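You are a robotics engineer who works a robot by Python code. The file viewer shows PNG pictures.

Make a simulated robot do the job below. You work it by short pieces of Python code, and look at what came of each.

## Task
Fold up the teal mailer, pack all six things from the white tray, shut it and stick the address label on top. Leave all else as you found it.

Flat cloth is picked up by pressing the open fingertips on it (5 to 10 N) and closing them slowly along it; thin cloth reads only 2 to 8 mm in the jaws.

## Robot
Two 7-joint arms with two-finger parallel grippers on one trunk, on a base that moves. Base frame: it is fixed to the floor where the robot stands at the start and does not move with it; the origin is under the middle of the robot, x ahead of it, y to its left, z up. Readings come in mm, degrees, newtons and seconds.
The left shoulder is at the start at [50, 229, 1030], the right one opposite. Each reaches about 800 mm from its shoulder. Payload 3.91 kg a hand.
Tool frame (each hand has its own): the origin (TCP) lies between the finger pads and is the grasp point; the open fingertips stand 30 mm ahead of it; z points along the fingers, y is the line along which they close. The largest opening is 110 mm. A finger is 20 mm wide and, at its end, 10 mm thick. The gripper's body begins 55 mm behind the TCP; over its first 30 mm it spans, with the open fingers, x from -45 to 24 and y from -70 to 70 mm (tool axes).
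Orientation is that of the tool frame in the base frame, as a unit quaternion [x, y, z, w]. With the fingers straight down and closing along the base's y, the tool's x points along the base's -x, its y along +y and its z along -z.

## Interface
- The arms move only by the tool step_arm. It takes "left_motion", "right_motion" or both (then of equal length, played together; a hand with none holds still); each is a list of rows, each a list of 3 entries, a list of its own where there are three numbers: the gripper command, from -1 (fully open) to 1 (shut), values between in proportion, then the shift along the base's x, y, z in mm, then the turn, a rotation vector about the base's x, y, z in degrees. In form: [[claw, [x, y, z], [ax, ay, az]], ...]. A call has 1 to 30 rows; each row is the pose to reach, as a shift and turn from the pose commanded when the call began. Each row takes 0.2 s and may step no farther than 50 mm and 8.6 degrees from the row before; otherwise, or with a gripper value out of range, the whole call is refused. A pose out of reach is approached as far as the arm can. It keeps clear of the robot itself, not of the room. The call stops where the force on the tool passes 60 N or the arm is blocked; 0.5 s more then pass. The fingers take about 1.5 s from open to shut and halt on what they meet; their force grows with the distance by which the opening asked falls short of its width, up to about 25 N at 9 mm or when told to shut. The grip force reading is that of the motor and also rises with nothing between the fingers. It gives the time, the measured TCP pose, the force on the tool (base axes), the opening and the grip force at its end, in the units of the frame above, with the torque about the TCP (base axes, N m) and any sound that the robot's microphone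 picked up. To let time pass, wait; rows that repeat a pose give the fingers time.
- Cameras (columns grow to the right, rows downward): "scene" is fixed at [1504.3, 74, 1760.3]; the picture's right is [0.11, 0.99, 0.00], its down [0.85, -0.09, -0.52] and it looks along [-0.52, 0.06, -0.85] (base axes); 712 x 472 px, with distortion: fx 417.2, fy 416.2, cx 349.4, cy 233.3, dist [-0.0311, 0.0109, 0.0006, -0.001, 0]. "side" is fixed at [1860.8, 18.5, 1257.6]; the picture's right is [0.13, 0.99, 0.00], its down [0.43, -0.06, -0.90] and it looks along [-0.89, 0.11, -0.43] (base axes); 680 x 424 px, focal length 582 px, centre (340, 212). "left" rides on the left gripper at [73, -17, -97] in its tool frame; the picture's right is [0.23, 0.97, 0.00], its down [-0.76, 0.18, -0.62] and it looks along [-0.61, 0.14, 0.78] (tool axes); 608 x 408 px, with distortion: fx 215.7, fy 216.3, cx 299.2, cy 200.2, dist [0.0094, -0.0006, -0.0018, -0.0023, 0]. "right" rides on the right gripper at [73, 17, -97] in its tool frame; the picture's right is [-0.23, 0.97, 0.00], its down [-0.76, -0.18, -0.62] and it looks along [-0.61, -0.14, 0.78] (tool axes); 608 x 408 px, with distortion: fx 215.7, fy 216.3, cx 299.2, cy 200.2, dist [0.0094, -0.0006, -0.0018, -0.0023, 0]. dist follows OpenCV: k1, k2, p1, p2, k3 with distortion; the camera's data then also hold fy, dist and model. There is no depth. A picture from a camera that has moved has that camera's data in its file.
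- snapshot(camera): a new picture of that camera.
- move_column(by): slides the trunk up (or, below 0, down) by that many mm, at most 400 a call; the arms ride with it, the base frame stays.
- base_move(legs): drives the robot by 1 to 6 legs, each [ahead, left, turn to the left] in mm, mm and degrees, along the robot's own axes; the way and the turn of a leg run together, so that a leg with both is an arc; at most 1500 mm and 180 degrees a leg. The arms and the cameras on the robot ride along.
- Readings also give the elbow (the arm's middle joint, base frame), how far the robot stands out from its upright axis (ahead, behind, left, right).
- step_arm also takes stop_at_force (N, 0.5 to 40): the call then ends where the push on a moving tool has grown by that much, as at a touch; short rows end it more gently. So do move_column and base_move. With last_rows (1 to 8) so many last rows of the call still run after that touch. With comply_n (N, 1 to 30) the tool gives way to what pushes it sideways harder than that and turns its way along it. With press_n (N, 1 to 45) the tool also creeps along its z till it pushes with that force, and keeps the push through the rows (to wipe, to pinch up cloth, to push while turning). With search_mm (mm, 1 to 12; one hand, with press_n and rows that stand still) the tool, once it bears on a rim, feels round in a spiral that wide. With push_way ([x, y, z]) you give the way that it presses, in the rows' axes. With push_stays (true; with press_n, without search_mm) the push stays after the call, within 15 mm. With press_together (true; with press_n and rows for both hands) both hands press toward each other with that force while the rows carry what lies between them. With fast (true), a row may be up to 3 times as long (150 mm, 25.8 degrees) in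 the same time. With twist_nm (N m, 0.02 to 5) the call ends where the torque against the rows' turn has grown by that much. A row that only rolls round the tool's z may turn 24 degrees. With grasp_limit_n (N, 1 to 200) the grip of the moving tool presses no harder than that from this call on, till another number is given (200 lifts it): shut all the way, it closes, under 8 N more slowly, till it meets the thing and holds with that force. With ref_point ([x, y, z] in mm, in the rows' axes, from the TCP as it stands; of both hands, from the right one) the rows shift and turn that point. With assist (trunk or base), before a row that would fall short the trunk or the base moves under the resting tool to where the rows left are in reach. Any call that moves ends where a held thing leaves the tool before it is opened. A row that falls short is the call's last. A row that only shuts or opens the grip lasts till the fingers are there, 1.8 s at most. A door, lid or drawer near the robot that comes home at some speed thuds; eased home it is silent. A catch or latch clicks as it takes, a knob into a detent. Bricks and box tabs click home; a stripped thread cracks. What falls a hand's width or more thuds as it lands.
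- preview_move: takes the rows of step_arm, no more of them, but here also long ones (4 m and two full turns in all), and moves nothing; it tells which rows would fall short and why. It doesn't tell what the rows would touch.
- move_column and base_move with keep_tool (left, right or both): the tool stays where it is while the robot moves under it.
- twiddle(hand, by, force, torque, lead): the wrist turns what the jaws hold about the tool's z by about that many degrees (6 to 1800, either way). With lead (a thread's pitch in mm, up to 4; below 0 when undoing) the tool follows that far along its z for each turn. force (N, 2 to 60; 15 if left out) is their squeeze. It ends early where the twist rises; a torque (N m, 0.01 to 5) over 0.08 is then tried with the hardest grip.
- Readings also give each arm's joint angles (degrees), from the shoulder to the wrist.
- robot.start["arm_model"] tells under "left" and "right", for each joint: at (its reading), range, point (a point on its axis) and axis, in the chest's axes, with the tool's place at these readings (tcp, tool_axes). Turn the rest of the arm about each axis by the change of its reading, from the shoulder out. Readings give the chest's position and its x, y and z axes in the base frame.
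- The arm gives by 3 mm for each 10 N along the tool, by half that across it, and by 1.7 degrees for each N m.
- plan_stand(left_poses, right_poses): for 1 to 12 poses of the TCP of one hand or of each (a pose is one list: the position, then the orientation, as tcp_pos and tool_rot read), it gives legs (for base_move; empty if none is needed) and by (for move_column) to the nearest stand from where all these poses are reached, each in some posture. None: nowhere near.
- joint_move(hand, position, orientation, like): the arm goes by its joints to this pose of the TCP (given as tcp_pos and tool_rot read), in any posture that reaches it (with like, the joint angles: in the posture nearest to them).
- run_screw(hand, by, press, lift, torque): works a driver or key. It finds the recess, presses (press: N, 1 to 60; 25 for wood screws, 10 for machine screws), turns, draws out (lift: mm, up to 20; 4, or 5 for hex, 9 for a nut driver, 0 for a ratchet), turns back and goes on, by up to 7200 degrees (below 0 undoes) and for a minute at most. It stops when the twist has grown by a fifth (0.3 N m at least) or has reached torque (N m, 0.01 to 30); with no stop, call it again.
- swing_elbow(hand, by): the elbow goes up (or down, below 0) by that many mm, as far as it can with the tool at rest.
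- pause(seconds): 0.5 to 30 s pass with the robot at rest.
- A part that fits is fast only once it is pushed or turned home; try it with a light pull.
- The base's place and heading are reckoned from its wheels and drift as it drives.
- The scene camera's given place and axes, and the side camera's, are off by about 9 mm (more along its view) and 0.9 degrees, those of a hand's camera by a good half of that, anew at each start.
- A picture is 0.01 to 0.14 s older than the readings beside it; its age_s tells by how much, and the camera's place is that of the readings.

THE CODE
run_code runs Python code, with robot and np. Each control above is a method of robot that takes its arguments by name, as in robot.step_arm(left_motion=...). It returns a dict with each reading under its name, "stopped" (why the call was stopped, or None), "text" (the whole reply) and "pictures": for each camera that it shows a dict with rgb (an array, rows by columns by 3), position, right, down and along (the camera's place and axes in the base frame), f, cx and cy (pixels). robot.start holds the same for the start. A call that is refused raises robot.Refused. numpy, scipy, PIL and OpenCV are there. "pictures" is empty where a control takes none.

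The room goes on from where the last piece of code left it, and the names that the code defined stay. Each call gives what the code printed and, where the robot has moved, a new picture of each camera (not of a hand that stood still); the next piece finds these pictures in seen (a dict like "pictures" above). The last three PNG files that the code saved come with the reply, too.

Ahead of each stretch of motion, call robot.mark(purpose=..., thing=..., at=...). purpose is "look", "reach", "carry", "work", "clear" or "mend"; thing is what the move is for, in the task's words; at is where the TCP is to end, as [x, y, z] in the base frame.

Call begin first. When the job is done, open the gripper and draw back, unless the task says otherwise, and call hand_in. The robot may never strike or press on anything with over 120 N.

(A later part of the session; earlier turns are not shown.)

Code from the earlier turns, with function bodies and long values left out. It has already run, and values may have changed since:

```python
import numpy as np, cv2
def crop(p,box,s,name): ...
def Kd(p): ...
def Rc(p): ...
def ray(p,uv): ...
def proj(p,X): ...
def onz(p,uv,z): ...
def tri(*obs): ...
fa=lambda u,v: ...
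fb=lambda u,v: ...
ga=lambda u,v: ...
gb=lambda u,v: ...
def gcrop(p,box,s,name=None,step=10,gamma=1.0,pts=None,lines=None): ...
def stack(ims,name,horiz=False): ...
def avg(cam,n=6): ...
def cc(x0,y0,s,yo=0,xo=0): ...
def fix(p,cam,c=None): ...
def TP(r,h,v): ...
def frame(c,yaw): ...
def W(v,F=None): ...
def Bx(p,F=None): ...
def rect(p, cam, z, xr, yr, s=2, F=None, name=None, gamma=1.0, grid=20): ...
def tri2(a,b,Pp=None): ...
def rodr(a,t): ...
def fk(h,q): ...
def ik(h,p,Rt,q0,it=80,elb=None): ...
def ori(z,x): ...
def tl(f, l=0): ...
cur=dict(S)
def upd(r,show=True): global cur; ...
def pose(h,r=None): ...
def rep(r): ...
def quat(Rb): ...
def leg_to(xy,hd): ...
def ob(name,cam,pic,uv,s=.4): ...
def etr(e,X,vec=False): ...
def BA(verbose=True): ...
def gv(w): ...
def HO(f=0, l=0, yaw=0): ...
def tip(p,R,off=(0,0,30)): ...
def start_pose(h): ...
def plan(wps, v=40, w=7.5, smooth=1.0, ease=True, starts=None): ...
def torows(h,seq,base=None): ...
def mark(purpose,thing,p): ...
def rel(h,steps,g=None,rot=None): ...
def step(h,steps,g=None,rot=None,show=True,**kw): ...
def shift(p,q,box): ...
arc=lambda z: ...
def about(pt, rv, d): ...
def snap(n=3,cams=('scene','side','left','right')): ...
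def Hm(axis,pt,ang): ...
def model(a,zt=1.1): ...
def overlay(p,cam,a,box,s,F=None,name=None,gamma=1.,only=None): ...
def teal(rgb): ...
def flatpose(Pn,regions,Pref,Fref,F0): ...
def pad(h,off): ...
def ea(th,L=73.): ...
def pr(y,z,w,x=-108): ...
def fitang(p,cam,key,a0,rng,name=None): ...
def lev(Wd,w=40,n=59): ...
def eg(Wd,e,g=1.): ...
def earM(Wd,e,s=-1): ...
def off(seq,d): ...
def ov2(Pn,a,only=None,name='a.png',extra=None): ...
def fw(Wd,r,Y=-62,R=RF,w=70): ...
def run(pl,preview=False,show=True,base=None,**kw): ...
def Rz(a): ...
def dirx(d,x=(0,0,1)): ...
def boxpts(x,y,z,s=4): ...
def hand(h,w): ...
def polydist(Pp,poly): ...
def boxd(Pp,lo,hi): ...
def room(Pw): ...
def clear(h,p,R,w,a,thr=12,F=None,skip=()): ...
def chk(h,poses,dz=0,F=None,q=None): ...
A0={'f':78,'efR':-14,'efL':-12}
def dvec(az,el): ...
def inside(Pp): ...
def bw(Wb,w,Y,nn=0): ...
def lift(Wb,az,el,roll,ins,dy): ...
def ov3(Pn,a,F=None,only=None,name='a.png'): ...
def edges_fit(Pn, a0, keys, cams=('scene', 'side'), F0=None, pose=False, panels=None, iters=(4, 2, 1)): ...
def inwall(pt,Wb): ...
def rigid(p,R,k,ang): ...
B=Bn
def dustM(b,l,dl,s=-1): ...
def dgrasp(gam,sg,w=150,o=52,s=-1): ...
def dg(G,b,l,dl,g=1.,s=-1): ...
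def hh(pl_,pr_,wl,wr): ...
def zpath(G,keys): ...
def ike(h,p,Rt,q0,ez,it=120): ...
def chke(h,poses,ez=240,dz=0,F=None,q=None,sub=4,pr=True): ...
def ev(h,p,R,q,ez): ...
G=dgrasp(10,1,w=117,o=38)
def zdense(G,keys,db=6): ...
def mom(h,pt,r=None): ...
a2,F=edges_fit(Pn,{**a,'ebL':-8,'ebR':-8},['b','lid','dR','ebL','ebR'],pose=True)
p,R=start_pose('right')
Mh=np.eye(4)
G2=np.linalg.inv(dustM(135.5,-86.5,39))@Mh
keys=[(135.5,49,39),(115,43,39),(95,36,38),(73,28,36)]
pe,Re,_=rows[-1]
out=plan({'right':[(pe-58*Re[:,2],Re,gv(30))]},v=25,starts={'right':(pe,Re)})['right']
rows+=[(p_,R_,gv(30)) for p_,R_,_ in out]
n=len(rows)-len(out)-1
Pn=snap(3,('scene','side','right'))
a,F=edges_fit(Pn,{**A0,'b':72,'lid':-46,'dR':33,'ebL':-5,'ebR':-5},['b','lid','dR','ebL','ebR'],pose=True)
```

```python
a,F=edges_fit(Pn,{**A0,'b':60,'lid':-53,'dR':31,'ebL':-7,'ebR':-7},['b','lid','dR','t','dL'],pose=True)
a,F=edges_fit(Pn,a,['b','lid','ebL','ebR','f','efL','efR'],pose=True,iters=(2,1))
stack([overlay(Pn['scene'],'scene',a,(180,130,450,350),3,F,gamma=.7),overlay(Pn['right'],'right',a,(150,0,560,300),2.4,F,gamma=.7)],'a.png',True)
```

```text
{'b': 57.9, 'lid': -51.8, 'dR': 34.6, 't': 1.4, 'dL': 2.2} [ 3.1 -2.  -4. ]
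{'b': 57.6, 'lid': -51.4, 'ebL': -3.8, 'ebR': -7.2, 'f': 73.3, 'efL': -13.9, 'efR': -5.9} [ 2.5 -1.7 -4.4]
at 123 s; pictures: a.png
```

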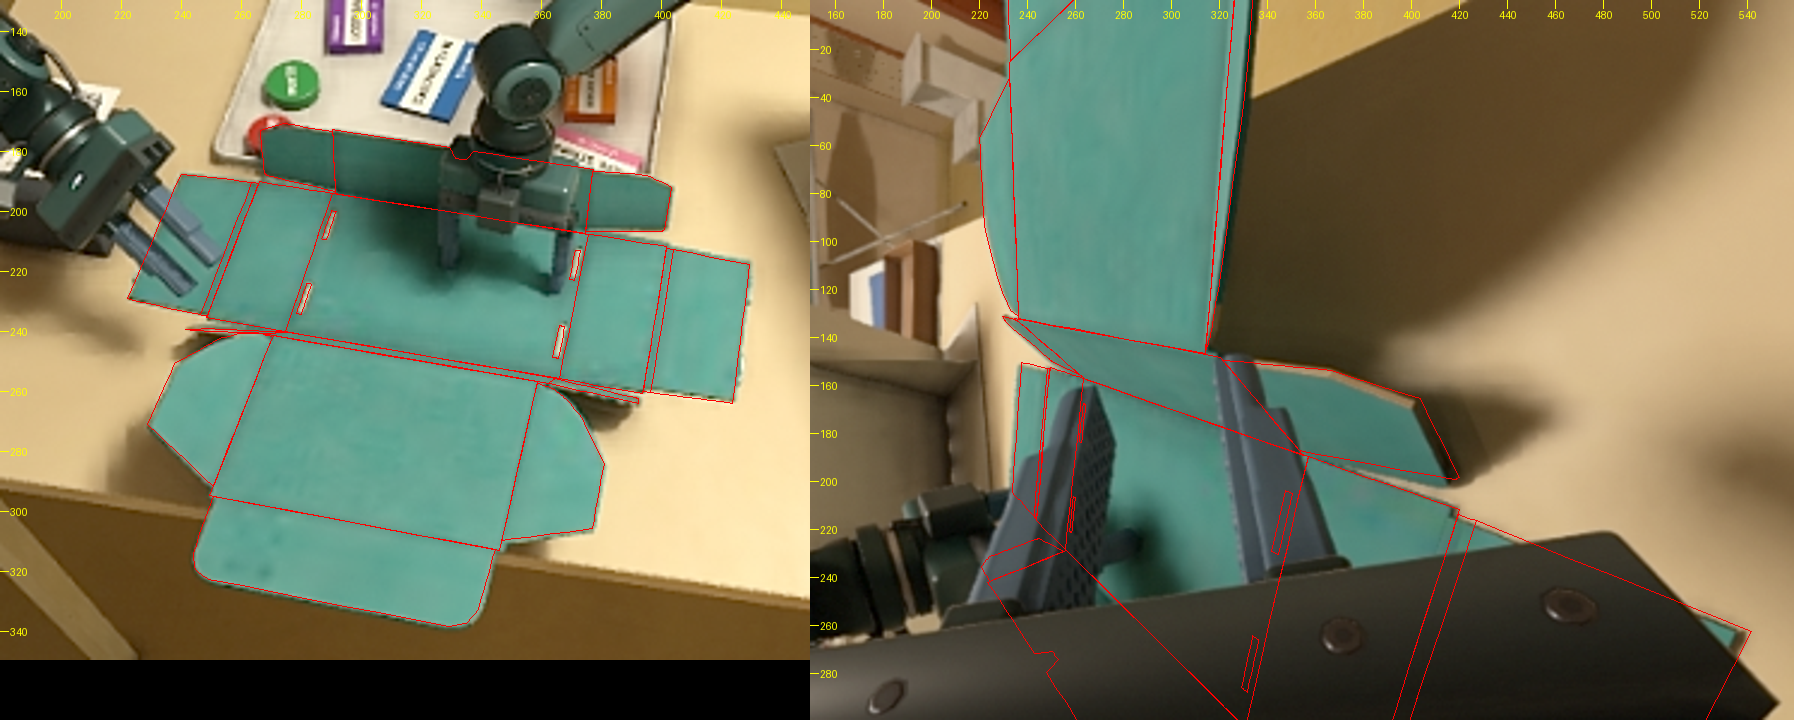

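```python
B_prev=B;B=frame(W([1.2,-1.7,0]),B['yaw']-1.3)
A1={'f':75,'efR':-9,'efL':-13,'b':57.7,'lid':-51.5,'dR':34,'ebL':-4,'ebR':-7}
def earpt(k,a,r,s_,e):
    sg=1 if k[2]=='L' else -1;fb=1 if k[1]=='b' else -1;w=np.radians(a[k[1]]);e=np.radians(e)
    rh=np.array([fb*np.cos(w),0,np.sin(w)]);nh=np.array([-fb*np.sin(w),0,np.cos(w)]);yo=np.array([0,sg,0.])
    return np.array([78*fb,120*sg,1.1])+r*rh+s_*(np.cos(e)*yo+np.sin(e)*nh), np.sin(e)*yo-np.cos(e)*nh
def fingers(h,w): H=hand(h,w);return np.r_[H['fp'],H['fm']]
def earsweep(h,k,a,R,es,r=lambda e:28,s_=52,gap=1.1):
    Fp=fingers(h,0)@R.T;Fp=Fp[::3];out=[]
    for e in es:
        P,n=earpt(k,a,r(e),s_,e);poly=model({**a,k:e})[k];d=45.
        for _ in range(25):
            p=tip(P+d*n,R);c=polydist(Fp+p,poly).min()-gap
            if c<.2: break
            d-=max(c*.9,.2)
        out.append((p,R,1.))
    return out
Rs=HO(8,20,180)
sb=earsweep('right','ebR',A1,Rs,[-7,10,30,50,70,90,110,130,152],r=lambda e:np.interp(e,[0,60,110],[46,38,28]))
sf=earsweep('right','efR',A1,Rs,[-9,10,30,50,70,90,110,130,152],r=lambda e:np.interp(e,[0,60,110],[42,34,28]))
for k,S in(('ebR',sb),('efR',sf)):
    for p,R,g in S: print(k,(p+30*R[:,2]).round(),clear('right',p,R,0,A1,thr=16,skip=(k,)),hh(start_pose('left'),(p,R),90,0))
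print(start_pose('right'))
chk('right',sb[::2]+sf[::2])
```

```text
ebR [ 134. -168.   20.] [('fp', 'table', 15.1)] 182.8
ebR [ 121. -177.   27.] [] 181.9
ebR [  98. -179.   38.] [] 171.6
ebR [  78. -171.   48.] [] 156.8
ebR [  61. -153.   55.] [] 134.6
ebR [  51. -132.   56.] [] 111.2
ebR [  48. -114.   53.] [] 93.5
ebR [ 52. -96.  50.] [] 79.6
ebR [ 64. -79.  43.] [] 72.3
efR [-112. -169.   35.] [('fp', 'tray', 4.6), ('fm', 'tray', 8.0)] 146.9
efR [ -95. -174.   39.] [('fp', 'tray', 8.1), ('fm', 'tray', 11.4)] 150.2
efR [ -76. -173.   41.] [('fp', 'tray', 12.5), ('fm', 'tray', 15.5)] 147.8
efR [ -59. -166.   43.] [] 139.1
efR [ -44. -151.   44.] [] 123.6
efR [ -36. -132.   44.] [] 103.7
efR [ -33. -116.   42.] [] 87.6
efR [-37. -98.  41.] [] 70.4
efR [-49. -81.  38.] [] 54.0
(array([  96.1, -186.2,  132.3]), array([[ 0.8,  0.4,  0.4],
       [-0.1, -0.6,  0.8],
       [ 0.5, -0.7, -0.5]]))
[ 131. -178.   48.] q [ 84.  29. -97.  59. -78.  61.  36.] err 0.0 reach 550 elbO [-282. -375.  280.] {}
[  94. -189.   66.] q [ 87.  36. -98.  74. -81.  60.  44.] err 0.0 reach 510 elbO [-299. -413.  294.] {}
[  57. -164.   83.] q [ 90.  38. -99.  85. -84.  60.  54.] err 0.1 reach 476 elbO [-303. -420.  307.] {}
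[  44. -124.   81.] q [  90.   33. -100.   86.  -86.   59.   60.] err 0.0 reach 474 elbO [-290. -397.  308.] {}
[ 60. -90.  71.] q [  89.   26. -100.   77.  -85.   59.   59.] err 0.0 reach 501 elbO [-275. -361.  301.] {}
[-116. -179.   63.] q [  93.   53. -108.  127. -105.   56.   86.] err 0.0 reach 310 elbO [-355. -482.  314.] {}
[ -80. -183.   69.] q [  94.   52. -107.  119.  -99.   55.   78.] err 0.0 reach 342 elbO [-351. -478.  318.] {}
[ -48. -162.   72.] q [  93.   46. -106.  111.  -95.   56.   75.] err 0.0 reach 377 elbO [-330. -455.  319.] {}
[ -37. -126.   70.] q [  93.   39. -105.  106.  -95.   55.   77.] err 0.0 reach 399 elbO [-307. -425.  317.] {}
[-53. -91.  66.] q [  92.   33. -105.  106.  -98.   55.   84.] err 0.0 reach 399 elbO [-291. -399.  316.] {}
at 123 s; pictures: none, as the robot has not moved
```

```python
T=lambda x,y,z,R=Rs:tip([x,y,z],R)
sb=earsweep('right','ebR',A1,Rs,[-7,10,30,50,70,90,110,130,152],r=lambda e:np.interp(e,[0,60,110],[58,42,28]))
sf=earsweep('right','efR',A1,Rs,[-9,10,30,50,70,90,110,130,152],r=lambda e:np.interp(e,[0,60,110],[48,36,28]))
print([ (p+30*Rs[:,2]).round() for p,_,_ in sb[:3]+sf[:3]])
w1=[(T(128,-205,88),Rs,1.),(T(142,-200,45),Rs,1.),(sb[0][0]+[7,-4,0],Rs,1.)]
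p1=plan({'right':w1+sb[1:]},v=[35,30,20]+[20]*8,w=7.5,smooth=.6)['right']
bad=[(i,c) for i,(p,R,g) in enumerate(p1) for c in [clear('right',p,R,55*(1-g),A1,thr=7,skip=('ebR',) if i>len(p1)-14 else ())] if c];print(len(p1),bad)
for p,R,g in p1: print((p+30*R[:,2]).round(),end='')
```

```text
[array([ 134., -169.,   34.]), array([ 119., -175.,   41.]), array([  99., -176.,   47.]), array([-113., -169.,   41.]), array([ -96., -174.,   44.]), array([ -77., -173.,   45.])]
19 []
[ 110. -166.  115.][ 114. -173.  109.][ 118. -180.  104.][ 121. -188.   98.][ 124. -195.   93.][ 128. -203.   87.][ 135. -202.   66.][ 141. -195.   45.][ 140. -179.   37.][ 127. -174.   38.][ 109. -176.   44.][  90. -173.   49.][  74. -165.   54.][  62. -150.   57.][  53. -133.   57.][  50. -115.   54.][ 53. -97.  50.][ 60. -85.  46.][ 64. -79.  43.]
at 123 s; pictures: none, as the robot has not moved
```

```python
mark('reach','teal mailer (right back ear)',sb[0][0])
mark('work','teal mailer (fold in the right back ear)',sb[-1][0])
r=run({'right':p1+[p1[-1]]})
print(mom('right',[78,0,1]))
Pn=snap(2,('scene','side','right'))
a,F=edges_fit(Pn,{**A1,'ebR':150},['b','lid','ebR'],iters=(3,1.5))
stack([overlay(Pn['scene'],'scene',a,(180,130,450,350),3,F,gamma=.7),overlay(Pn['right'],'right',a,(100,0,560,300),2.2,F,gamma=.7)],'a.png',True)
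```

```text
t 127.5 stopped: None
  left box [-19.5  56.7  33.1] z [0.22, -0.02, -0.97] x [-0.97, 0.08, -0.22] F [-1.9  1.4 35.8] w 89.7 gf 0.0 elb [-228.  272.  358.] q [101, 22, -123, 92, -92, 54, -123]
  right box [ 58.9 -87.9  70.7] z [0.13, 0.34, -0.93] x [0.99, -0.03, 0.13] F [-1.3 -0.5  0.5] w 0.0 gf 18.7 elb [-124. -398.  295.] q [88, 26, -98, 77, -86, 60, 59]
  > left_still pressing with: 36
  > right joints allow a turn about the tool's z of: [110.0, -230.0]
  > chest position: [357.7, 126.0, 1128.4]
  > stops so far: 1
[-0.021, -0.075, -0.155]
{'b': 57.2, 'lid': -50.7, 'ebR': 150.8} []
at 128 s; pictures: scene, right, side, a.png
```

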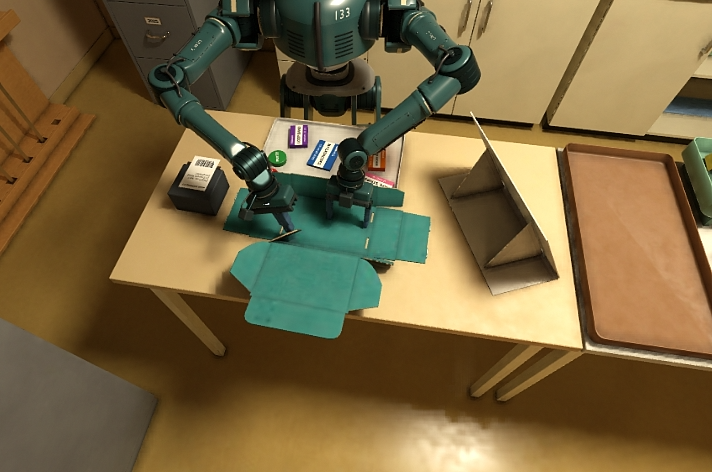

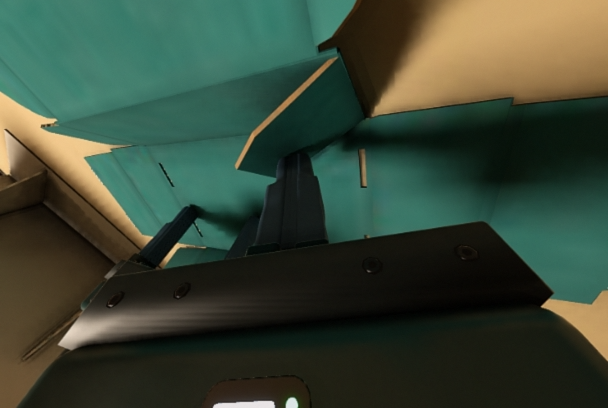

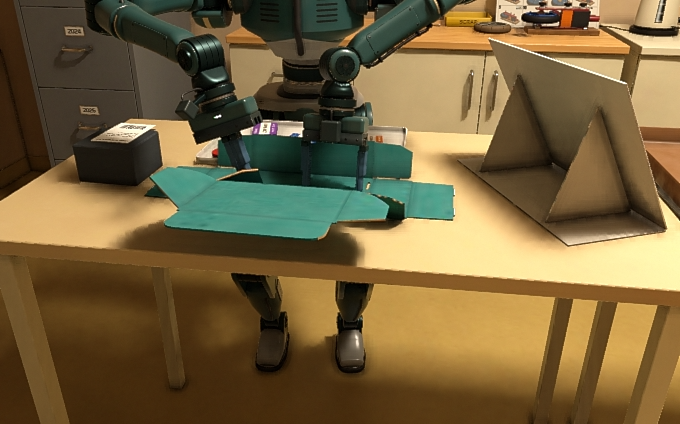

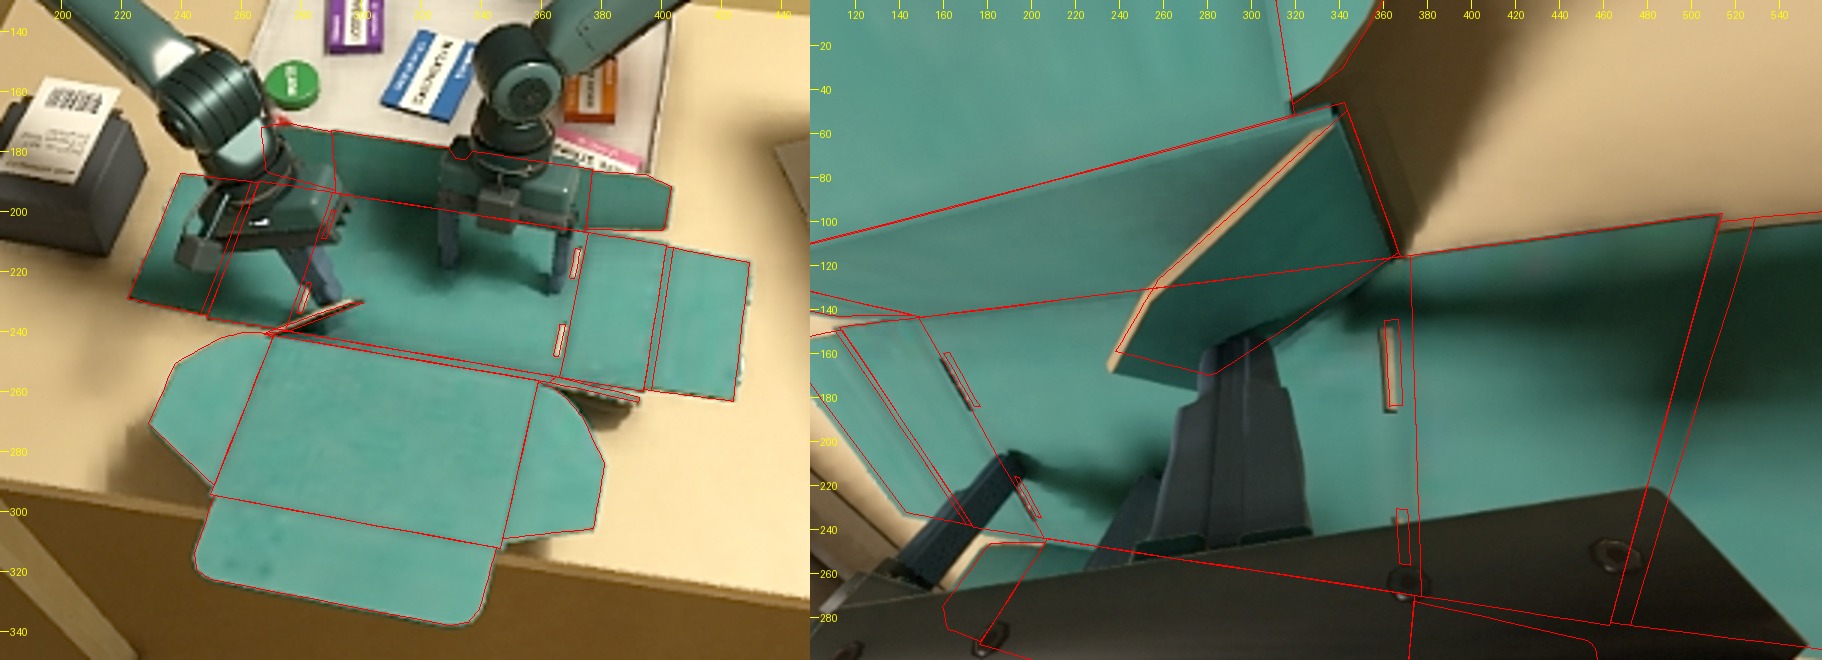

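```python
sf=earsweep('right','efR',A1,Rs,[-9,10,30,50,70,90,110,130,155],r=lambda e:np.interp(e,[0,60,110],[48,36,26]))
w2=[(T(46,-103,52),Rs,1.),(T(12,-140,66),Rs,1.),(T(-55,-170,90),Rs,1.),(T(-105,-178,88),Rs,1.),(T(-128,-176,70),Rs,1.),(sf[0][0]+[-8,-2,0],Rs,1.)]
p2=plan({'right':w2+sf[1:]},v=[20,30,40,35,25,20]+[20]*8,smooth=.6)['right']
A2={**A1,'ebR':75}
print(len(p2),[(i,c) for i,(p,R,g) in enumerate(p2) for c in [clear('right',p,R,0,A2,thr=7,skip=('ebR',))] if c])
for p,R,g in p2: print((p+30*R[:,2]).round(),end='')
```

```text
20 [(10, [('fp', 'efR', 0.0), ('fm', 'efR', 0.0)]), (11, [('fp', 'efR', 0.0), ('fm', 'efR', 0.0)])]
[ 58. -85.  46.][  47. -101.   51.][  31. -120.   58.][  10. -139.   67.][ -20. -154.   78.][ -53. -168.   87.][ -86. -175.   89.][-112. -177.   82.][-125. -175.   67.][-122. -172.   49.][-110. -172.   43.][ -91. -173.   44.][ -73. -171.   45.][ -56. -162.   45.][ -44. -148.   45.][ -36. -132.   43.][ -34. -114.   40.][-39. -96.  38.][-47. -84.  36.][-51. -79.  35.]
at 128 s; pictures: none, as the robot has not moved
```

```python
mark('work','teal mailer (fold in the right front ear)',sf[-1][0])
r=run({'right':p2+[p2[-1]]})
print(mom('right',[-78,0,1]))
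Pn=snap(2,('scene','side','right'))
a,F=edges_fit(Pn,{**A2,'efR':150},['b','lid','ebR','f','efR','efL'],iters=(3,1.5))
stack([overlay(Pn['scene'],'scene',a,(180,130,450,350),3,F,gamma=.7),overlay(Pn['right'],'right',a,(100,0,560,300),2.2,F,gamma=.7)],'a.png',True)
```

```text
t 132.0 stopped: None
  left box [-19.5  56.7  33.1] z [0.22, -0.02, -0.97] x [-0.97, 0.08, -0.22] F [-2.6  1.7 36.3] w 89.7 gf 0.0 elb [-225.  268.  356.] q [101, 22, -123, 92, -92, 54, -123]
  right box [-53.1 -88.9  62.6] z [0.13, 0.33, -0.93] x [0.99, -0.02, 0.13] F [ 0.8 -0.2  0.7] w 0.0 gf 18.9 elb [-138. -438.  302.] q [89, 33, -102, 106, -100, 58, 84]
  > left_still pressing with: 36
  > right joints allow a turn about the tool's z of: [90.0, -250.0]
  > chest position: [358.7, 125.5, 1130.7]
  > stops so far: 1
[-0.058, 0.05, 0.056]
{'b': 54.4, 'lid': -49.8, 'ebR': 74.7, 'f': 77.5, 'efR': 153.3, 'efL': -11.5} []
at 132 s; pictures: scene, right, side, a.png
```

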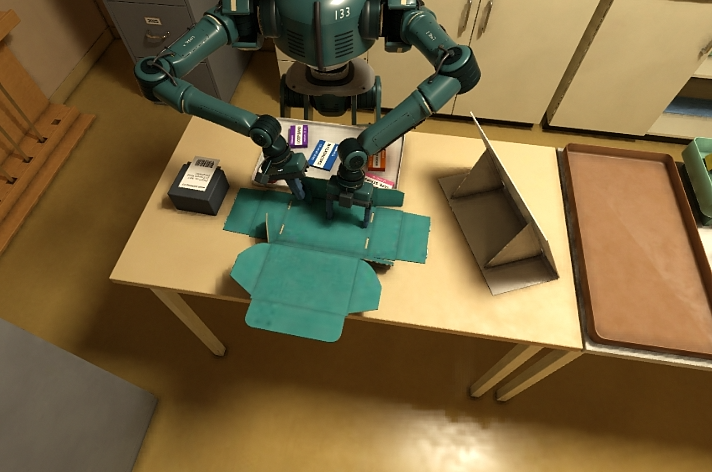

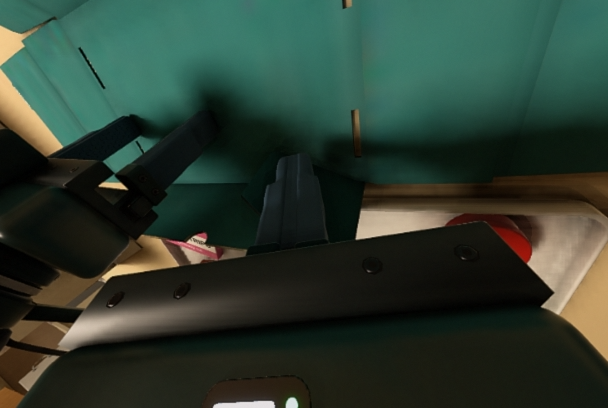

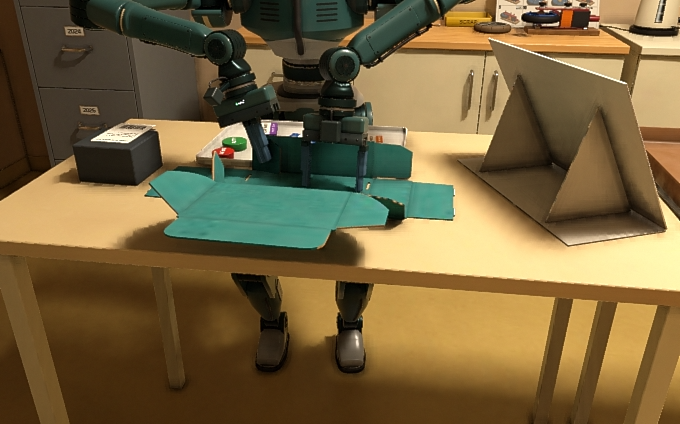

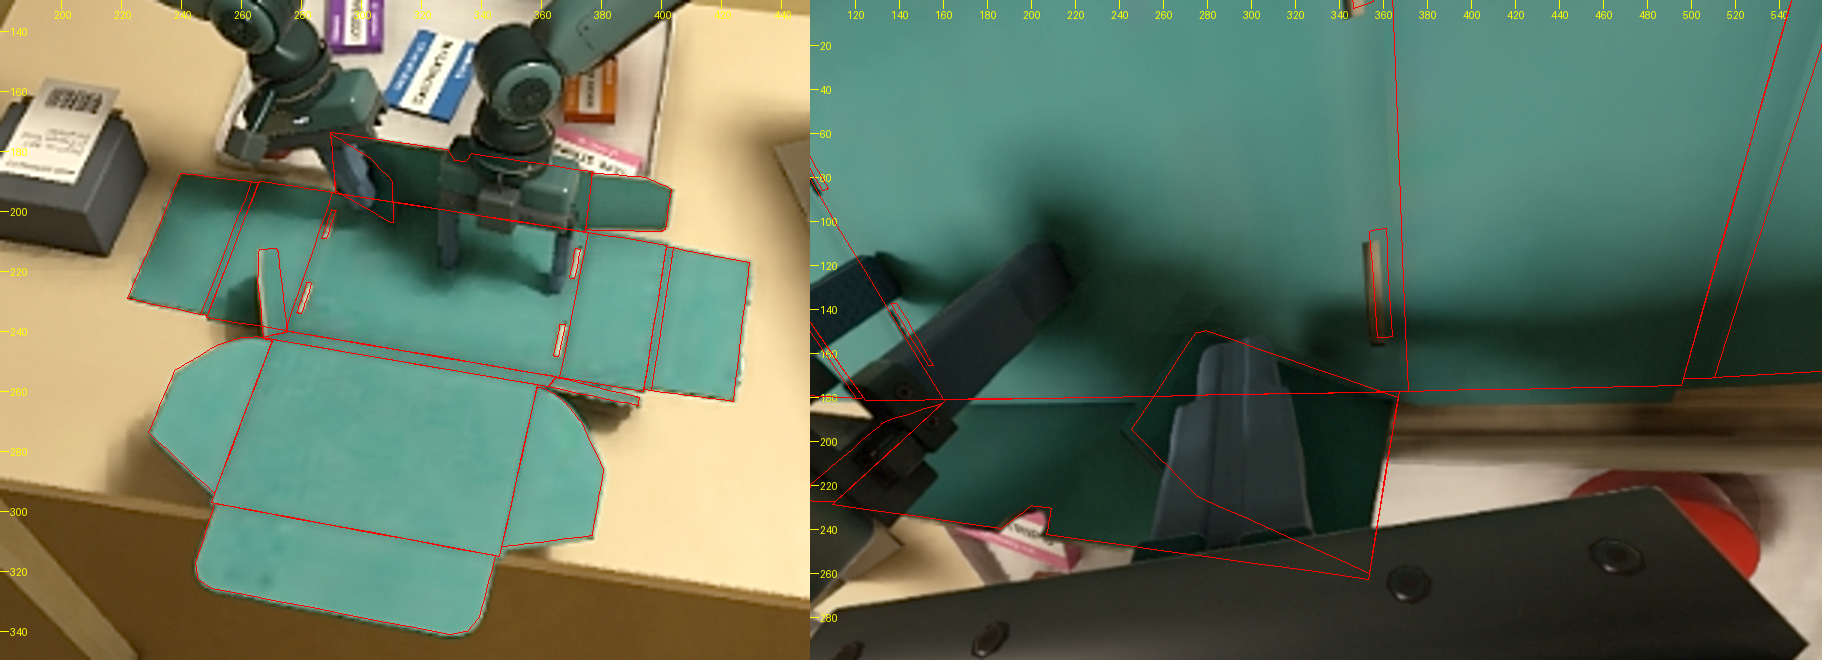

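```python
A2={'f':77,'efR':76,'efL':-12,'b':54.5,'lid':-50,'dR':34,'ebL':-4,'ebR':75}
Rs2=HO(5,17,180)
wp=[(tip([-30,-92,34],Rs),Rs,1.),(tip([-2,-82,22],Rs2),Rs2,1.),(tip([6,-74,8],Rs2),Rs2,1.)]
pl=plan({'right':wp},v=18)
print([float(hh(start_pose('left'),(p,R),90,0)) for p,R,g in pl['right']])
mark('work','teal mailer (hold the floor down)',tip([6,-74,5],Rs2))
r=run(pl,show=False)
r=step('right',[[0,0,0]]*5,press_n=20,push_way=[0,0,-1],push_stays=True)
RL=HO(8,-18,0);RL2=HO(6,-10,0)
sbl=earsweep('left','ebL',A2,RL,[-4,10,30,50,70,90,110,130,156],r=lambda e:np.interp(e,[0,60,110],[60,42,28]))
sfl=earsweep('left','efL',A2,RL2,[-12,10,30,50,70,90,110,130,156],r=lambda e:np.interp(e,[0,60,110],[48,36,26]))
for k,S in(('ebL',sbl),('efL',sfl)):
    for p,R,g in S: print(k,(p+30*R[:,2]).round(),clear('left',p,R,0,A2,thr=14,skip=(k,)),hh((p,R),start_pose('right'),0,0))
chk('left',sbl[::2]+sfl[::2])
```

```text
[55.5, 58.5, 53.8, 45.6, 40.5, 37.8]
t 134.9 stopped: None
  left box [-19.6  56.7  33.1] z [0.23, -0.02, -0.97] x [-0.97, 0.08, -0.23] F [-0.3  2.2 34.2] w 89.7 gf 0.0 elb [-225.  268.  356.] q [101, 22, -123, 92, -92, 54, -123]
  right box [  4.8 -83.5  34. ] z [0.09, 0.3, -0.95] x [1.0, -0.02, 0.09] F [-1.5 -5.8 19.5] w 0.0 gf 18.3 elb [-130. -404.  282.] q [85, 27, -100, 87, -92, 59, 69]
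  > left_mean force: [-0.59, 2.13, 34.62]
  > left_still pressing with: 36
  > right_mean force: [-3.1, -3.52, 12.44]
  > right_still pressing with: 20
  > right joints allow a turn about the tool's z of: [100.0, -240.0]
  > chest position: [357.1, 127.5, 1131.6]
  > stops so far: 1
ebL [135. 170.  34.] [] 198.1
ebL [123. 175.  39.] [] 199.3
ebL [103. 177.  46.] [] 196.1
ebL [ 83. 170.  53.] [] 187.4
ebL [ 66. 154.  58.] [] 171.8
ebL [ 55. 132.  59.] [] 151.2
ebL [ 51. 114.  55.] [] 133.2
ebL [55. 96. 52.] [] 115.2
ebL [69. 77. 42.] [] 94.2
efL [-115.  168.   42.] [('fp', 'tray', 13.6)] 188.8
efL [-95. 174.  44.] [] 187.2
efL [-78. 174.  44.] [] 182.8
efL [-59. 168.  44.] [] 172.5
efL [-44. 153.  44.] [] 156.6
efL [-34. 133.  42.] [] 135.7
efL [-31. 116.  39.] [] 118.6
efL [-35.  99.  38.] [] 101.9
efL [-50.  79.  34.] [] 83.5
[131. 179.  63.] q [  81.   18.  -84.   33.  -83.   73. -172.] err 24.0 reach 596 elbO [-289.  287.  254.] {'stand': 79}
[ 99. 186.  74.] q [  78.   22.  -73.   41.  -90.   79. -172.] err 5.0 reach 585 elbO [-297.  315.  260.] {'stand': 55}
[ 62. 163.  86.] q [  77.   30.  -74.   60.  -90.   80. -162.] err 0.0 reach 549 elbO [-314.  351.  256.] {'stand': 27}
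[ 47. 123.  83.] q [  76.   30.  -75.   68.  -92.   78. -154.] err 0.0 reach 529 elbO [-315.  351.  251.] {'stand': 29}
[65. 86. 70.] q [  76.   23.  -76.   61.  -93.   76. -153.] err 0.0 reach 546 elbO [-300.  316.  247.] {'stand': 52}
[-118.  173.   71.] q [  71.   58.  -78.  111.  -97.   79. -136.] err 0.0 reach 377 elbO [-416.  462.  259.] {'stand': 34}
[-81. 180.  74.] q [  73.   53.  -77.  102.  -96.   80. -141.] err 0.0 reach 414 elbO [-396.  447.  257.] {'stand': 20}
[-47. 159.  73.] q [  74.   46.  -78.   94.  -97.   81. -142.] err 0.0 reach 444 elbO [-366.  420.  254.] {'stand': 19}
[-34. 121.  68.] q [  74.   40.  -79.   92.  -98.   81. -138.] err 0.0 reach 453 elbO [-345.  395.  249.] {'stand': 22}
[-53.  84.  64.] q [  74.   37.  -80.   97. -101.   80. -131.] err 0.0 reach 434 elbO [-339.  386.  244.] {'stand': 31}
at 135 s; pictures: scene, right, side
```

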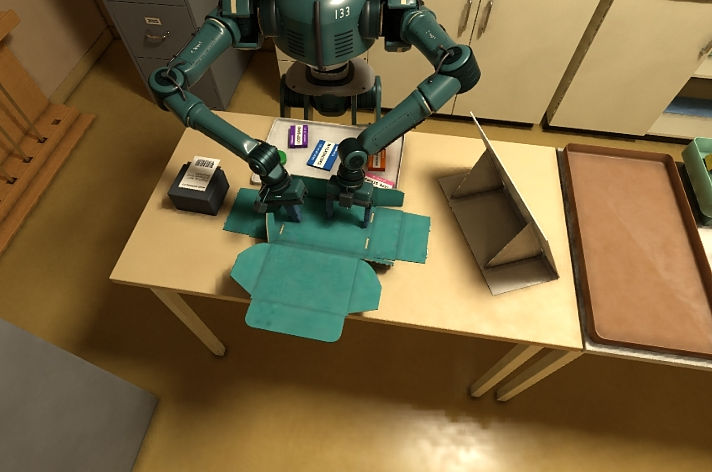

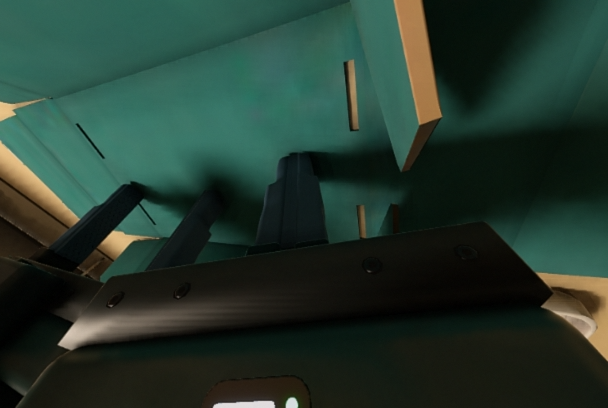

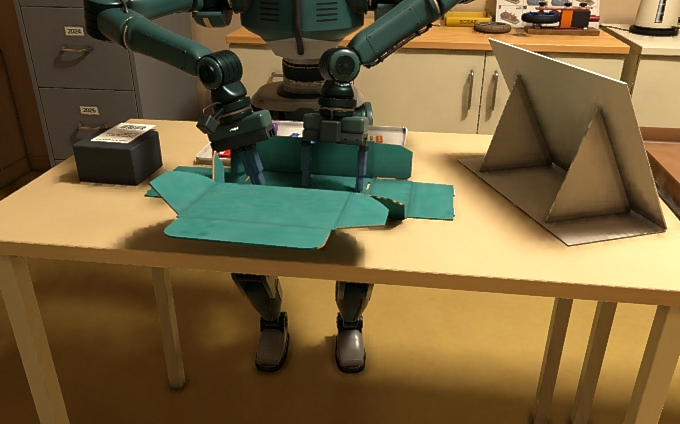

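```python
RL=HO(13,-9,40);RL2=HO(4,-5,30)
sbl=earsweep('left','ebL',A2,RL,[-4,10,30,50,70,90,110,130,156],r=lambda e:np.interp(e,[0,60,110],[58,42,28]),s_=55)
sfl=earsweep('left','efL',A2,RL2,[-12,10,30,50,70,90,110,130,156],r=lambda e:np.interp(e,[0,60,110],[48,36,26]))
pL,RL0=start_pose('left')
Rm=HO(13,-5,18)
w1=[(pL+[0,0,22],RL0,gv(70)),(tip([35,120,70],Rm),Rm,gv(20)),(tip([105,178,84],RL),RL,1.),(tip([142,192,70],RL),RL,1.),(sbl[0][0]+[9,5,3],RL,1.)]
p1=plan({'left':w1+sbl[1:]},v=[25,35,35,28,20]+[20]*8,smooth=.6)['left']
print(len(p1),[(i,c) for i,(p,R,g) in enumerate(p1) for c in [clear('left',p,R,55*(1-g),A2,thr=7)] if c and i>1])
print(min(hh((p,R),start_pose('right'),55*(1-g),0) for p,R,g in p1))
for p,R,g in p1: print((p+30*R[:,2]).round(),end='')
TL=lambda x,y,z,R:(tip([x,y,z],R),R,1.)
w2=[TL(50,103,54,RL),TL(12,140,66,RL),TL(-55,170,90,RL2),TL(-105,178,88,RL2),TL(-130,176,70,RL2),(sfl[0][0]+[-8,2,0],RL2,1.)]
p2=plan({'left':w2+sfl[1:]},v=[20,30,40,35,25,20]+[20]*8,smooth=.6,starts={'left':p1[-1][:2]})['left']
print();q=chk('left',(p1+p2)[::2])
```

```text
22 [(11, [('fp', 'ebL', 1.2), ('fm', 'ebL', 4.9)]), (12, [('fp', 'ebL', 0.0), ('fm', 'ebL', 0.0)]), (13, [('fp', 'ebL', 5.8), ('fm', 'ebL', 1.8)])]
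39.1
[-12.  56.  16.][-4. 68. 34.][11. 88. 48.][ 26. 109.  62.][ 45. 128.  72.][ 67. 147.  76.][ 90. 166.  81.][113. 181.  80.][135. 189.  71.][145. 187.  55.][147. 180.  38.][137. 178.  33.][118. 179.  39.][100. 178.  46.][ 83. 172.  53.][ 69. 161.  58.][ 58. 145.  60.][ 51. 127.  59.][ 50. 108.  55.][57. 91. 51.][64. 79. 45.][68. 74. 43.]
[-19.  57.  45.] q [ 102.   22. -122.   92.  -91.   55. -123.] err 0.1 reach 451 elbO [-298.  317.  365.] {}
[ 5. 90. 77.] q [ 104.   27. -120.   88.  -84.   57. -123.] err 0.0 reach 467 elbO [-308.  337.  372.] {}
[ 38. 131. 101.] q [ 103.   29. -117.   78.  -77.   59. -123.] err 0.1 reach 499 elbO [-313.  348.  369.] {}
[ 83. 170. 110.] q [  99.   26. -114.   60.  -69.   63. -124.] err 0.0 reach 548 elbO [-303.  334.  352.] {}
[129. 193. 100.] q [  92.   16. -111.   32.  -64.   68. -136.] err 0.0 reach 597 elbO [-281.  281.  319.] {}
[140. 185.  67.] q [  86.    7. -109.   16.  -62.   69. -143.] err 0.1 reach 610 elbO [-274.  235.  288.] {}
[111. 184.  67.] q [  92.   20. -113.   44.  -66.   62. -130.] err 0.2 reach 581 elbO [-288.  304.  315.] {'stand': 93}
[ 76. 177.  82.] q [  97.   28. -115.   62.  -69.   59. -120.] err 0.0 reach 544 elbO [-305.  343.  341.] {'stand': 95}
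[ 51. 150.  89.] q [ 101.   30. -117.   73.  -72.   57. -111.] err 0.1 reach 515 elbO [-313.  353.  357.] {}
[ 44. 113.  84.] q [ 101.   27. -118.   76.  -74.   55. -105.] err 0.0 reach 505 elbO [-306.  338.  360.] {}
[57. 84. 74.] q [  99.   21. -118.   71.  -73.   55. -104.] err 0.0 reach 520 elbO [-293.  311.  352.] {}
[56. 87. 75.] q [  99.   22. -118.   71.  -73.   55. -104.] err 0.0 reach 519 elbO [-294.  314.  352.] {}
[ 29. 121.  87.] q [ 103.   30. -119.   81.  -75.   55. -103.] err 0.0 reach 491 elbO [-315.  353.  366.] {}
[-23. 157. 106.] q [ 109.   39. -121.   92.  -75.   60. -107.] err 0.1 reach 454 elbO [-347.  394.  384.] {}
[-91. 178. 118.] q [ 115.   47. -124.  105.  -76.   66. -109.] err 0.1 reach 404 elbO [-384.  429.  395.] {}
[-129.  177.   94.] q [ 115.   52. -127.  114.  -81.   63. -104.] err 0.0 reach 367 elbO [-401.  446.  388.] {'stand': 93}
[-112.  175.   72.] q [ 111.   49. -127.  109.  -82.   60. -105.] err 0.0 reach 386 elbO [-384.  434.  379.] {'stand': 83}
[-74. 175.  74.] q [ 109.   44. -125.  100.  -78.   61. -110.] err 0.0 reach 423 elbO [-363.  415.  377.] {'stand': 89}
[-43. 152.  73.] q [ 106.   37. -123.   93.  -76.   61. -110.] err 0.0 reach 450 elbO [-338.  387.  374.] {}
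[-35. 115.  68.] q [ 105.   31. -122.   91.  -75.   60. -106.] err 0.0 reach 457 elbO [-321.  361.  373.] {}
[-50.  86.  65.] q [ 105.   29. -122.   95.  -77.   59. -100.] err 0.0 reach 443 elbO [-315.  350.  376.] {}
at 135 s; pictures: none, as the robot has not moved
```

```python
RLa=HO(21,-9,40);RL=HO(12,-9,40)
sa=earsweep('left','ebL',A2,RLa,[-4,10,30],r=lambda e:np.interp(e,[0,60,110],[58,42,28]),s_=55)
sm=earsweep('left','ebL',A2,HO(17,-9,40),[50,70],r=lambda e:np.interp(e,[0,60,110],[58,42,28]),s_=55)
sbl=sa+sm+earsweep('left','ebL',A2,RL,[90,110,130,156],r=lambda e:np.interp(e,[0,60,110],[58,42,28]),s_=53)
Rm=HO(16,-5,18)
w1=[(pL+[0,0,22],RL0,gv(70)),TL(35,120,70,Rm)[:2]+(gv(20),),TL(105,180,80,RLa),TL(138,190,64,RLa),(sbl[0][0]+[6,5,3],RLa,1.)]
p1=plan({'left':w1+sbl[1:]},v=[25,35,35,28,20]+[20]*8,smooth=.6)['left']
print(len(p1),[(i,c) for i,(p,R,g) in enumerate(p1) for c in [clear('left',p,R,55*(1-g),A2,thr=7)] if c and i>1])
for p,R,g in p1: print((p+30*R[:,2]).round(),end='')
print();q=chk('left',p1[::3]+p1[-1:])
r=run({'left':p1},preview=True)
```

```text
22 [(11, [('fp', 'ebL', 0.0), ('fm', 'ebL', 3.1)]), (12, [('fp', 'ebL', 0.0), ('fm', 'ebL', 0.0)]), (13, [('fp', 'ebL', 3.2), ('fm', 'ebL', 0.0)])]
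[-13.  56.  16.][-4. 68. 34.][11. 88. 48.][ 26. 108.  61.][ 44. 127.  71.][ 65. 146.  74.][ 87. 165.  77.][110. 180.  76.][132. 187.  66.][143. 185.  50.][148. 180.  34.][139. 179.  30.][121. 181.  36.][103. 180.  44.][ 85. 174.  52.][ 70. 163.  57.][ 59. 147.  59.][ 53. 129.  58.][ 52. 110.  55.][58. 93. 50.][65. 81. 45.][68. 76. 42.]
[-19.  57.  45.] q [ 102.   22. -122.   92.  -91.   55. -123.] err 0.1 reach 451 elbO [-298.  317.  365.] {}
[ 18. 110.  90.] q [ 104.   29. -119.   87.  -84.   56. -120.] err 0.2 reach 471 elbO [-315.  351.  374.] {}
[ 77. 169. 105.] q [ 101.   31. -116.   70.  -76.   54. -118.] err 0.0 reach 522 elbO [-315.  357.  356.] {}
[133. 190.  78.] q [  92.   22. -111.   46.  -70.   55. -129.] err 0.1 reach 577 elbO [-291.  312.  316.] {'stand': 89}
[110. 185.  64.] q [  93.   26. -114.   56.  -73.   51. -122.] err 0.1 reach 556 elbO [-300.  335.  321.] {'stand': 80}
[ 62. 168.  85.] q [ 100.   32. -117.   73.  -75.   53. -112.] err 0.1 reach 516 elbO [-317.  362.  351.] {}
[ 46. 115.  84.] q [ 100.   27. -117.   74.  -73.   57. -106.] err 0.1 reach 511 elbO [-305.  337.  356.] {}
[62. 81. 71.] q [  98.   20. -116.   68.  -73.   57. -106.] err 0.0 reach 528 elbO [-290.  304.  345.] {}
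[62. 81. 71.] q [  98.   20. -116.   68.  -73.   57. -106.] err 0.0 reach 528 elbO [-290.  304.  345.] {}
22 every row is in reach
at 135 s; pictures: scene, side
```

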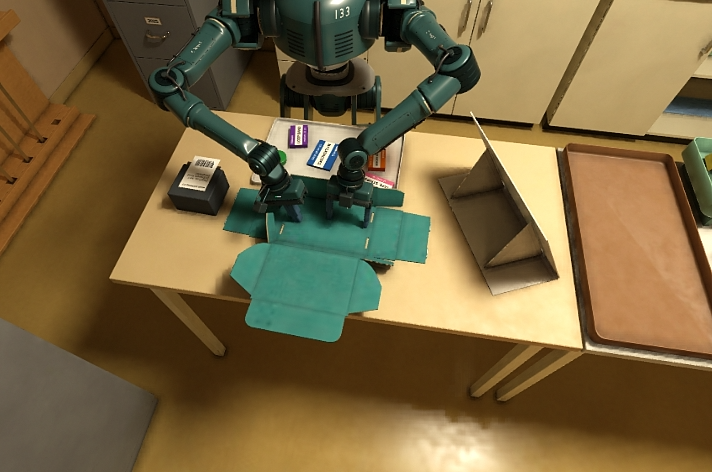

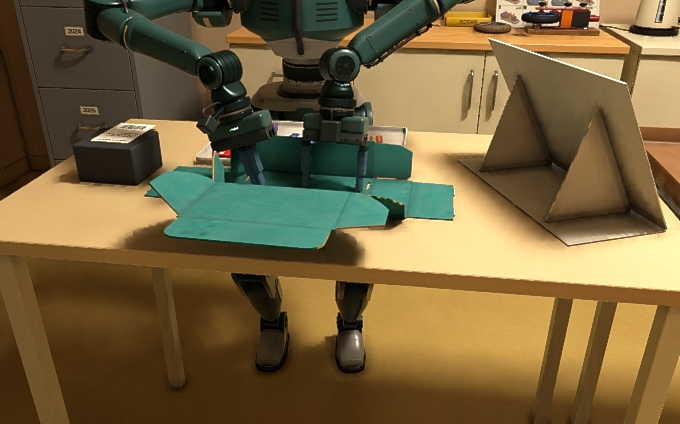

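```python
mark('reach','teal mailer (left back ear)',sbl[0][0])
b0=(pL+[2,0,-23],RL0)
w0=[(pL+[0,0,24],RL0,gv(80)),TL(30,112,74,Rm)[:2]+(gv(25),),TL(100,178,86,RLa)]
r=run(plan({'left':w0},v=[30,35,35],starts={'left':b0},smooth=.6),base={'left':b0})
print(pad('left',(0,0,30)))
w1=[TL(138,190,64,RLa),(sbl[0][0]+[6,5,3],RLa,1.)]
p1=plan({'left':w1+sbl[1:]},v=[28,20]+[20]*8,smooth=.6)['left']
bad=[(i,c) for i,(p,R,g) in enumerate(p1[:5]) for c in [clear('left',p,R,0,A2,thr=4)] if c];print(bad)
if not r['stopped'] and Bx(cur['left_elbow'])[2]>300:
    mark('work','teal mailer (fold in the left back ear)',sbl[-1][0])
    r=run({'left':p1+[p1[-1]]})
    Pn=snap(2,('scene','side','left'))
    a,F=edges_fit(Pn,{**A2,'ebL':152},['b','lid','ebL','ebR','efR','f'],iters=(3,1.5),pose=True)
    stack([overlay(Pn['scene'],'scene',a,(180,130,450,350),3,F,gamma=.7),overlay(Pn['left'],'left',a,(60,0,560,300),2.,F,gamma=.7)],'a.png',True)
```

```text
t 138.2 stopped: None
  left box [ 85.9 184.9 117.2] z [0.34, -0.15, -0.93] x [-0.73, -0.66, -0.16] F [ 0.4 -0.2  0. ] w 0.0 gf 19.3 elb [-255.  311.  354.] q [100, 32, -114, 68, -74, 55, -117]
  right box [  5.  -83.5  32.5] z [0.09, 0.29, -0.95] x [1.0, -0.01, 0.08] F [-5.6 -6.3 21.5] w 0.0 gf 18.3 elb [-130. -408.  284.] q [85, 27, -101, 87, -92, 59, 69]
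  > right_still pressing with: 20
  > left joints allow a turn about the tool's z of: [50.0, -300.0]
  > chest position: [360.0, 126.0, 1131.6]
  > stops so far: 1
[ 96.1 180.3  89.4]
[(4, [('fp', 'ebL', 0.0)])]
t 141.6 stopped: None
  left box [62.5 81.8 71.5] z [0.2, -0.16, -0.97] x [-0.76, -0.65, -0.05] F [0.2 2.  0.1] w 0.0 gf 18.8 elb [-222.  261.  342.] q [98, 21, -115, 69, -74, 58, -105]
  right box [  5.2 -83.3  32.5] z [0.08, 0.3, -0.95] x [1.0, -0.01, 0.08] F [-4.3 -3.4 19. ] w 0.0 gf 18.9 elb [-127. -407.  283.] q [85, 27, -100, 87, -92, 59, 69]
  > right_still pressing with: 20
  > left joints allow a turn about the tool's z of: [60.0, -290.0]
  > chest position: [359.4, 126.2, 1128.4]
  > stops so far: 1
{'b': 53.9, 'lid': -49.7, 'ebL': 155.8, 'ebR': 76.8, 'efR': 78.6, 'f': 77.9} [-0.4  1.2  1.2]
at 142 s; pictures: scene, left, side, a.png
```

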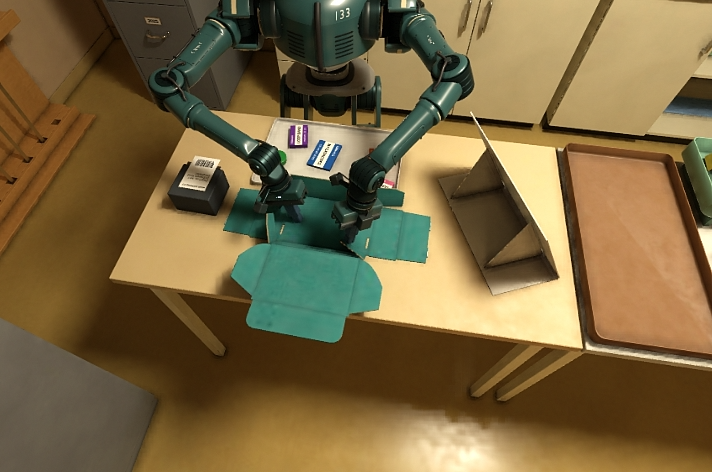

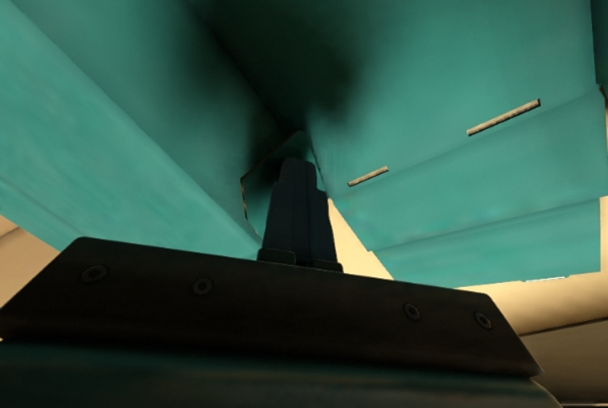

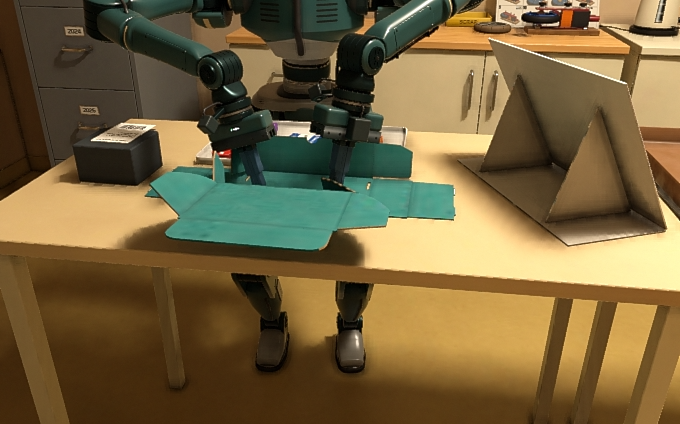

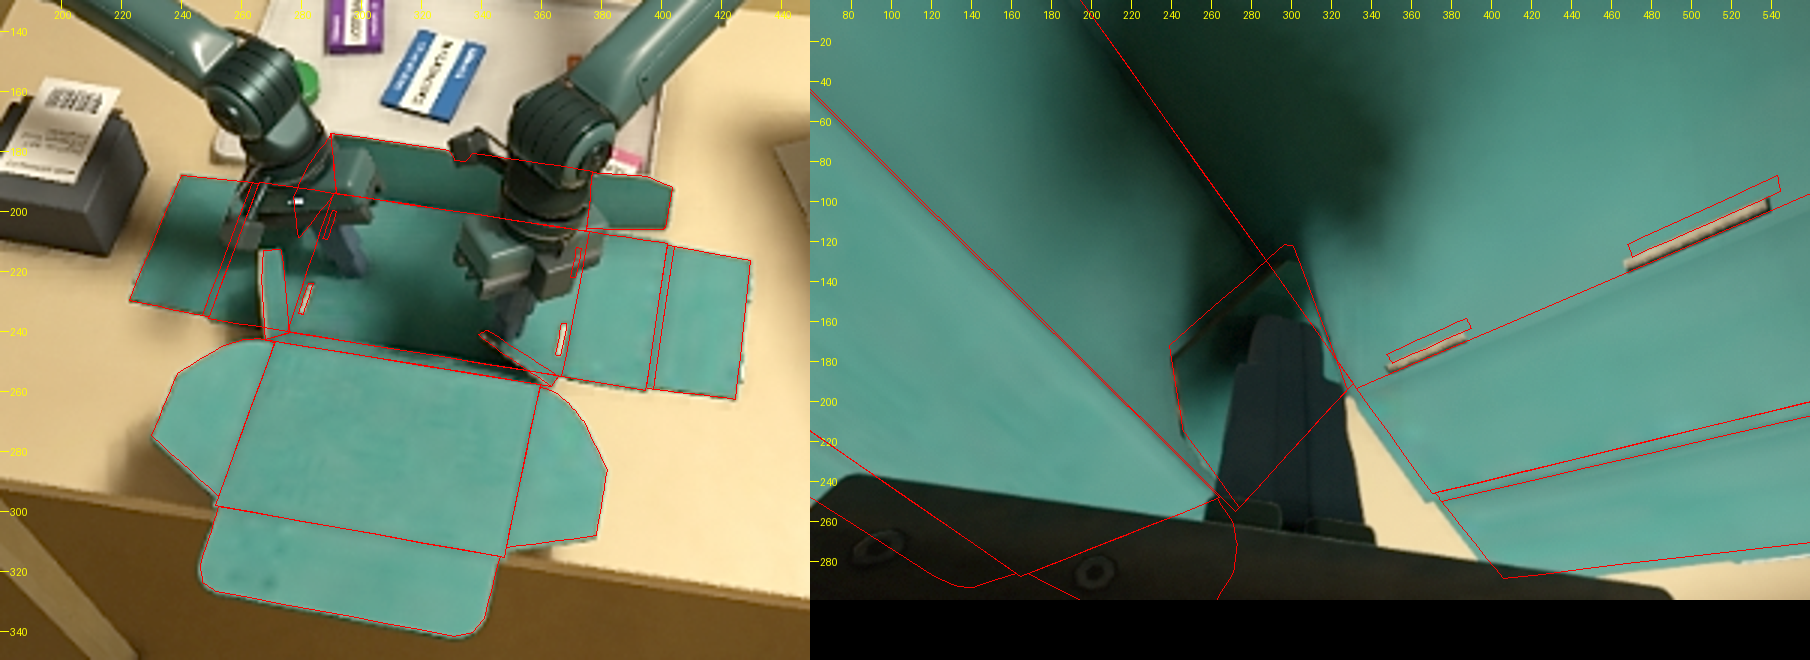

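```python
A2.update(b=54,ebL=78,ebR=76,efR=78,f=77.5)
sfl=earsweep('left','efL',A2,RL2,[-12,10,30,50,70,90,110,130,156],r=lambda e:np.interp(e,[0,60,110],[48,36,26]))
w2=[TL(50,103,54,RL),TL(12,140,66,RL),TL(-55,170,90,RL2),TL(-105,178,88,RL2),TL(-131,176,70,RL2),(sfl[0][0]+[-8,2,0],RL2,1.)]
p2=plan({'left':w2+sfl[1:]},v=[20,30,40,35,25,20]+[20]*8,smooth=.6)['left']
print(len(p2),[(i,c) for i,(p,R,g) in enumerate(p2) for c in [clear('left',p,R,0,A2,thr=7,skip=('ebL',))] if c])
mark('work','teal mailer (fold in the left front ear)',sfl[-1][0])
r=run({'left':p2+[p2[-1]]})
Pn=snap(2,('scene','side','left'))
a,F=edges_fit(Pn,{**A2,'efL':152},['b','lid','ebL','ebR','efR','f','efL'],iters=(3,1.5),pose=True)
stack([overlay(Pn['scene'],'scene',a,(180,130,450,350),3,F,gamma=.7),overlay(Pn['left'],'left',a,(60,0,560,300),2.,F,gamma=.7)],'a.png',True)
```

```text
20 [(10, [('fp', 'efL', 0.0), ('fm', 'efL', 0.0)]), (11, [('fp', 'efL', 0.0), ('fm', 'efL', 0.0)])]
t 146.7 stopped: None
  left box [-55.8  80.5  64.3] z [0.07, -0.09, -0.99] x [-0.87, -0.5, -0.02] F [ 1.4  0.2 -0.7] w 0.0 gf 18.9 elb [-250.  301.  370.] q [105, 30, -120, 97, -79, 60, -98]
  right box [  6.3 -83.   33.2] z [0.08, 0.3, -0.95] x [1.0, -0.02, 0.08] F [-3.9 -4.  20.6] w 0.0 gf 18.5 elb [-127. -407.  283.] q [85, 27, -100, 87, -92, 59, 69]
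  > right_still pressing with: 20
  > left joints allow a turn about the tool's z of: [70.0, -280.0]
  > chest position: [359.5, 126.2, 1128.4]
  > stops so far: 1
{'b': 51.5, 'lid': -49.5, 'ebL': 76.4, 'ebR': 77.2, 'efR': 77.5, 'f': 75.2, 'efL': 157.1} [ 2.3  1.4 -0.8]
at 147 s; pictures: scene, left, side, a.png
```

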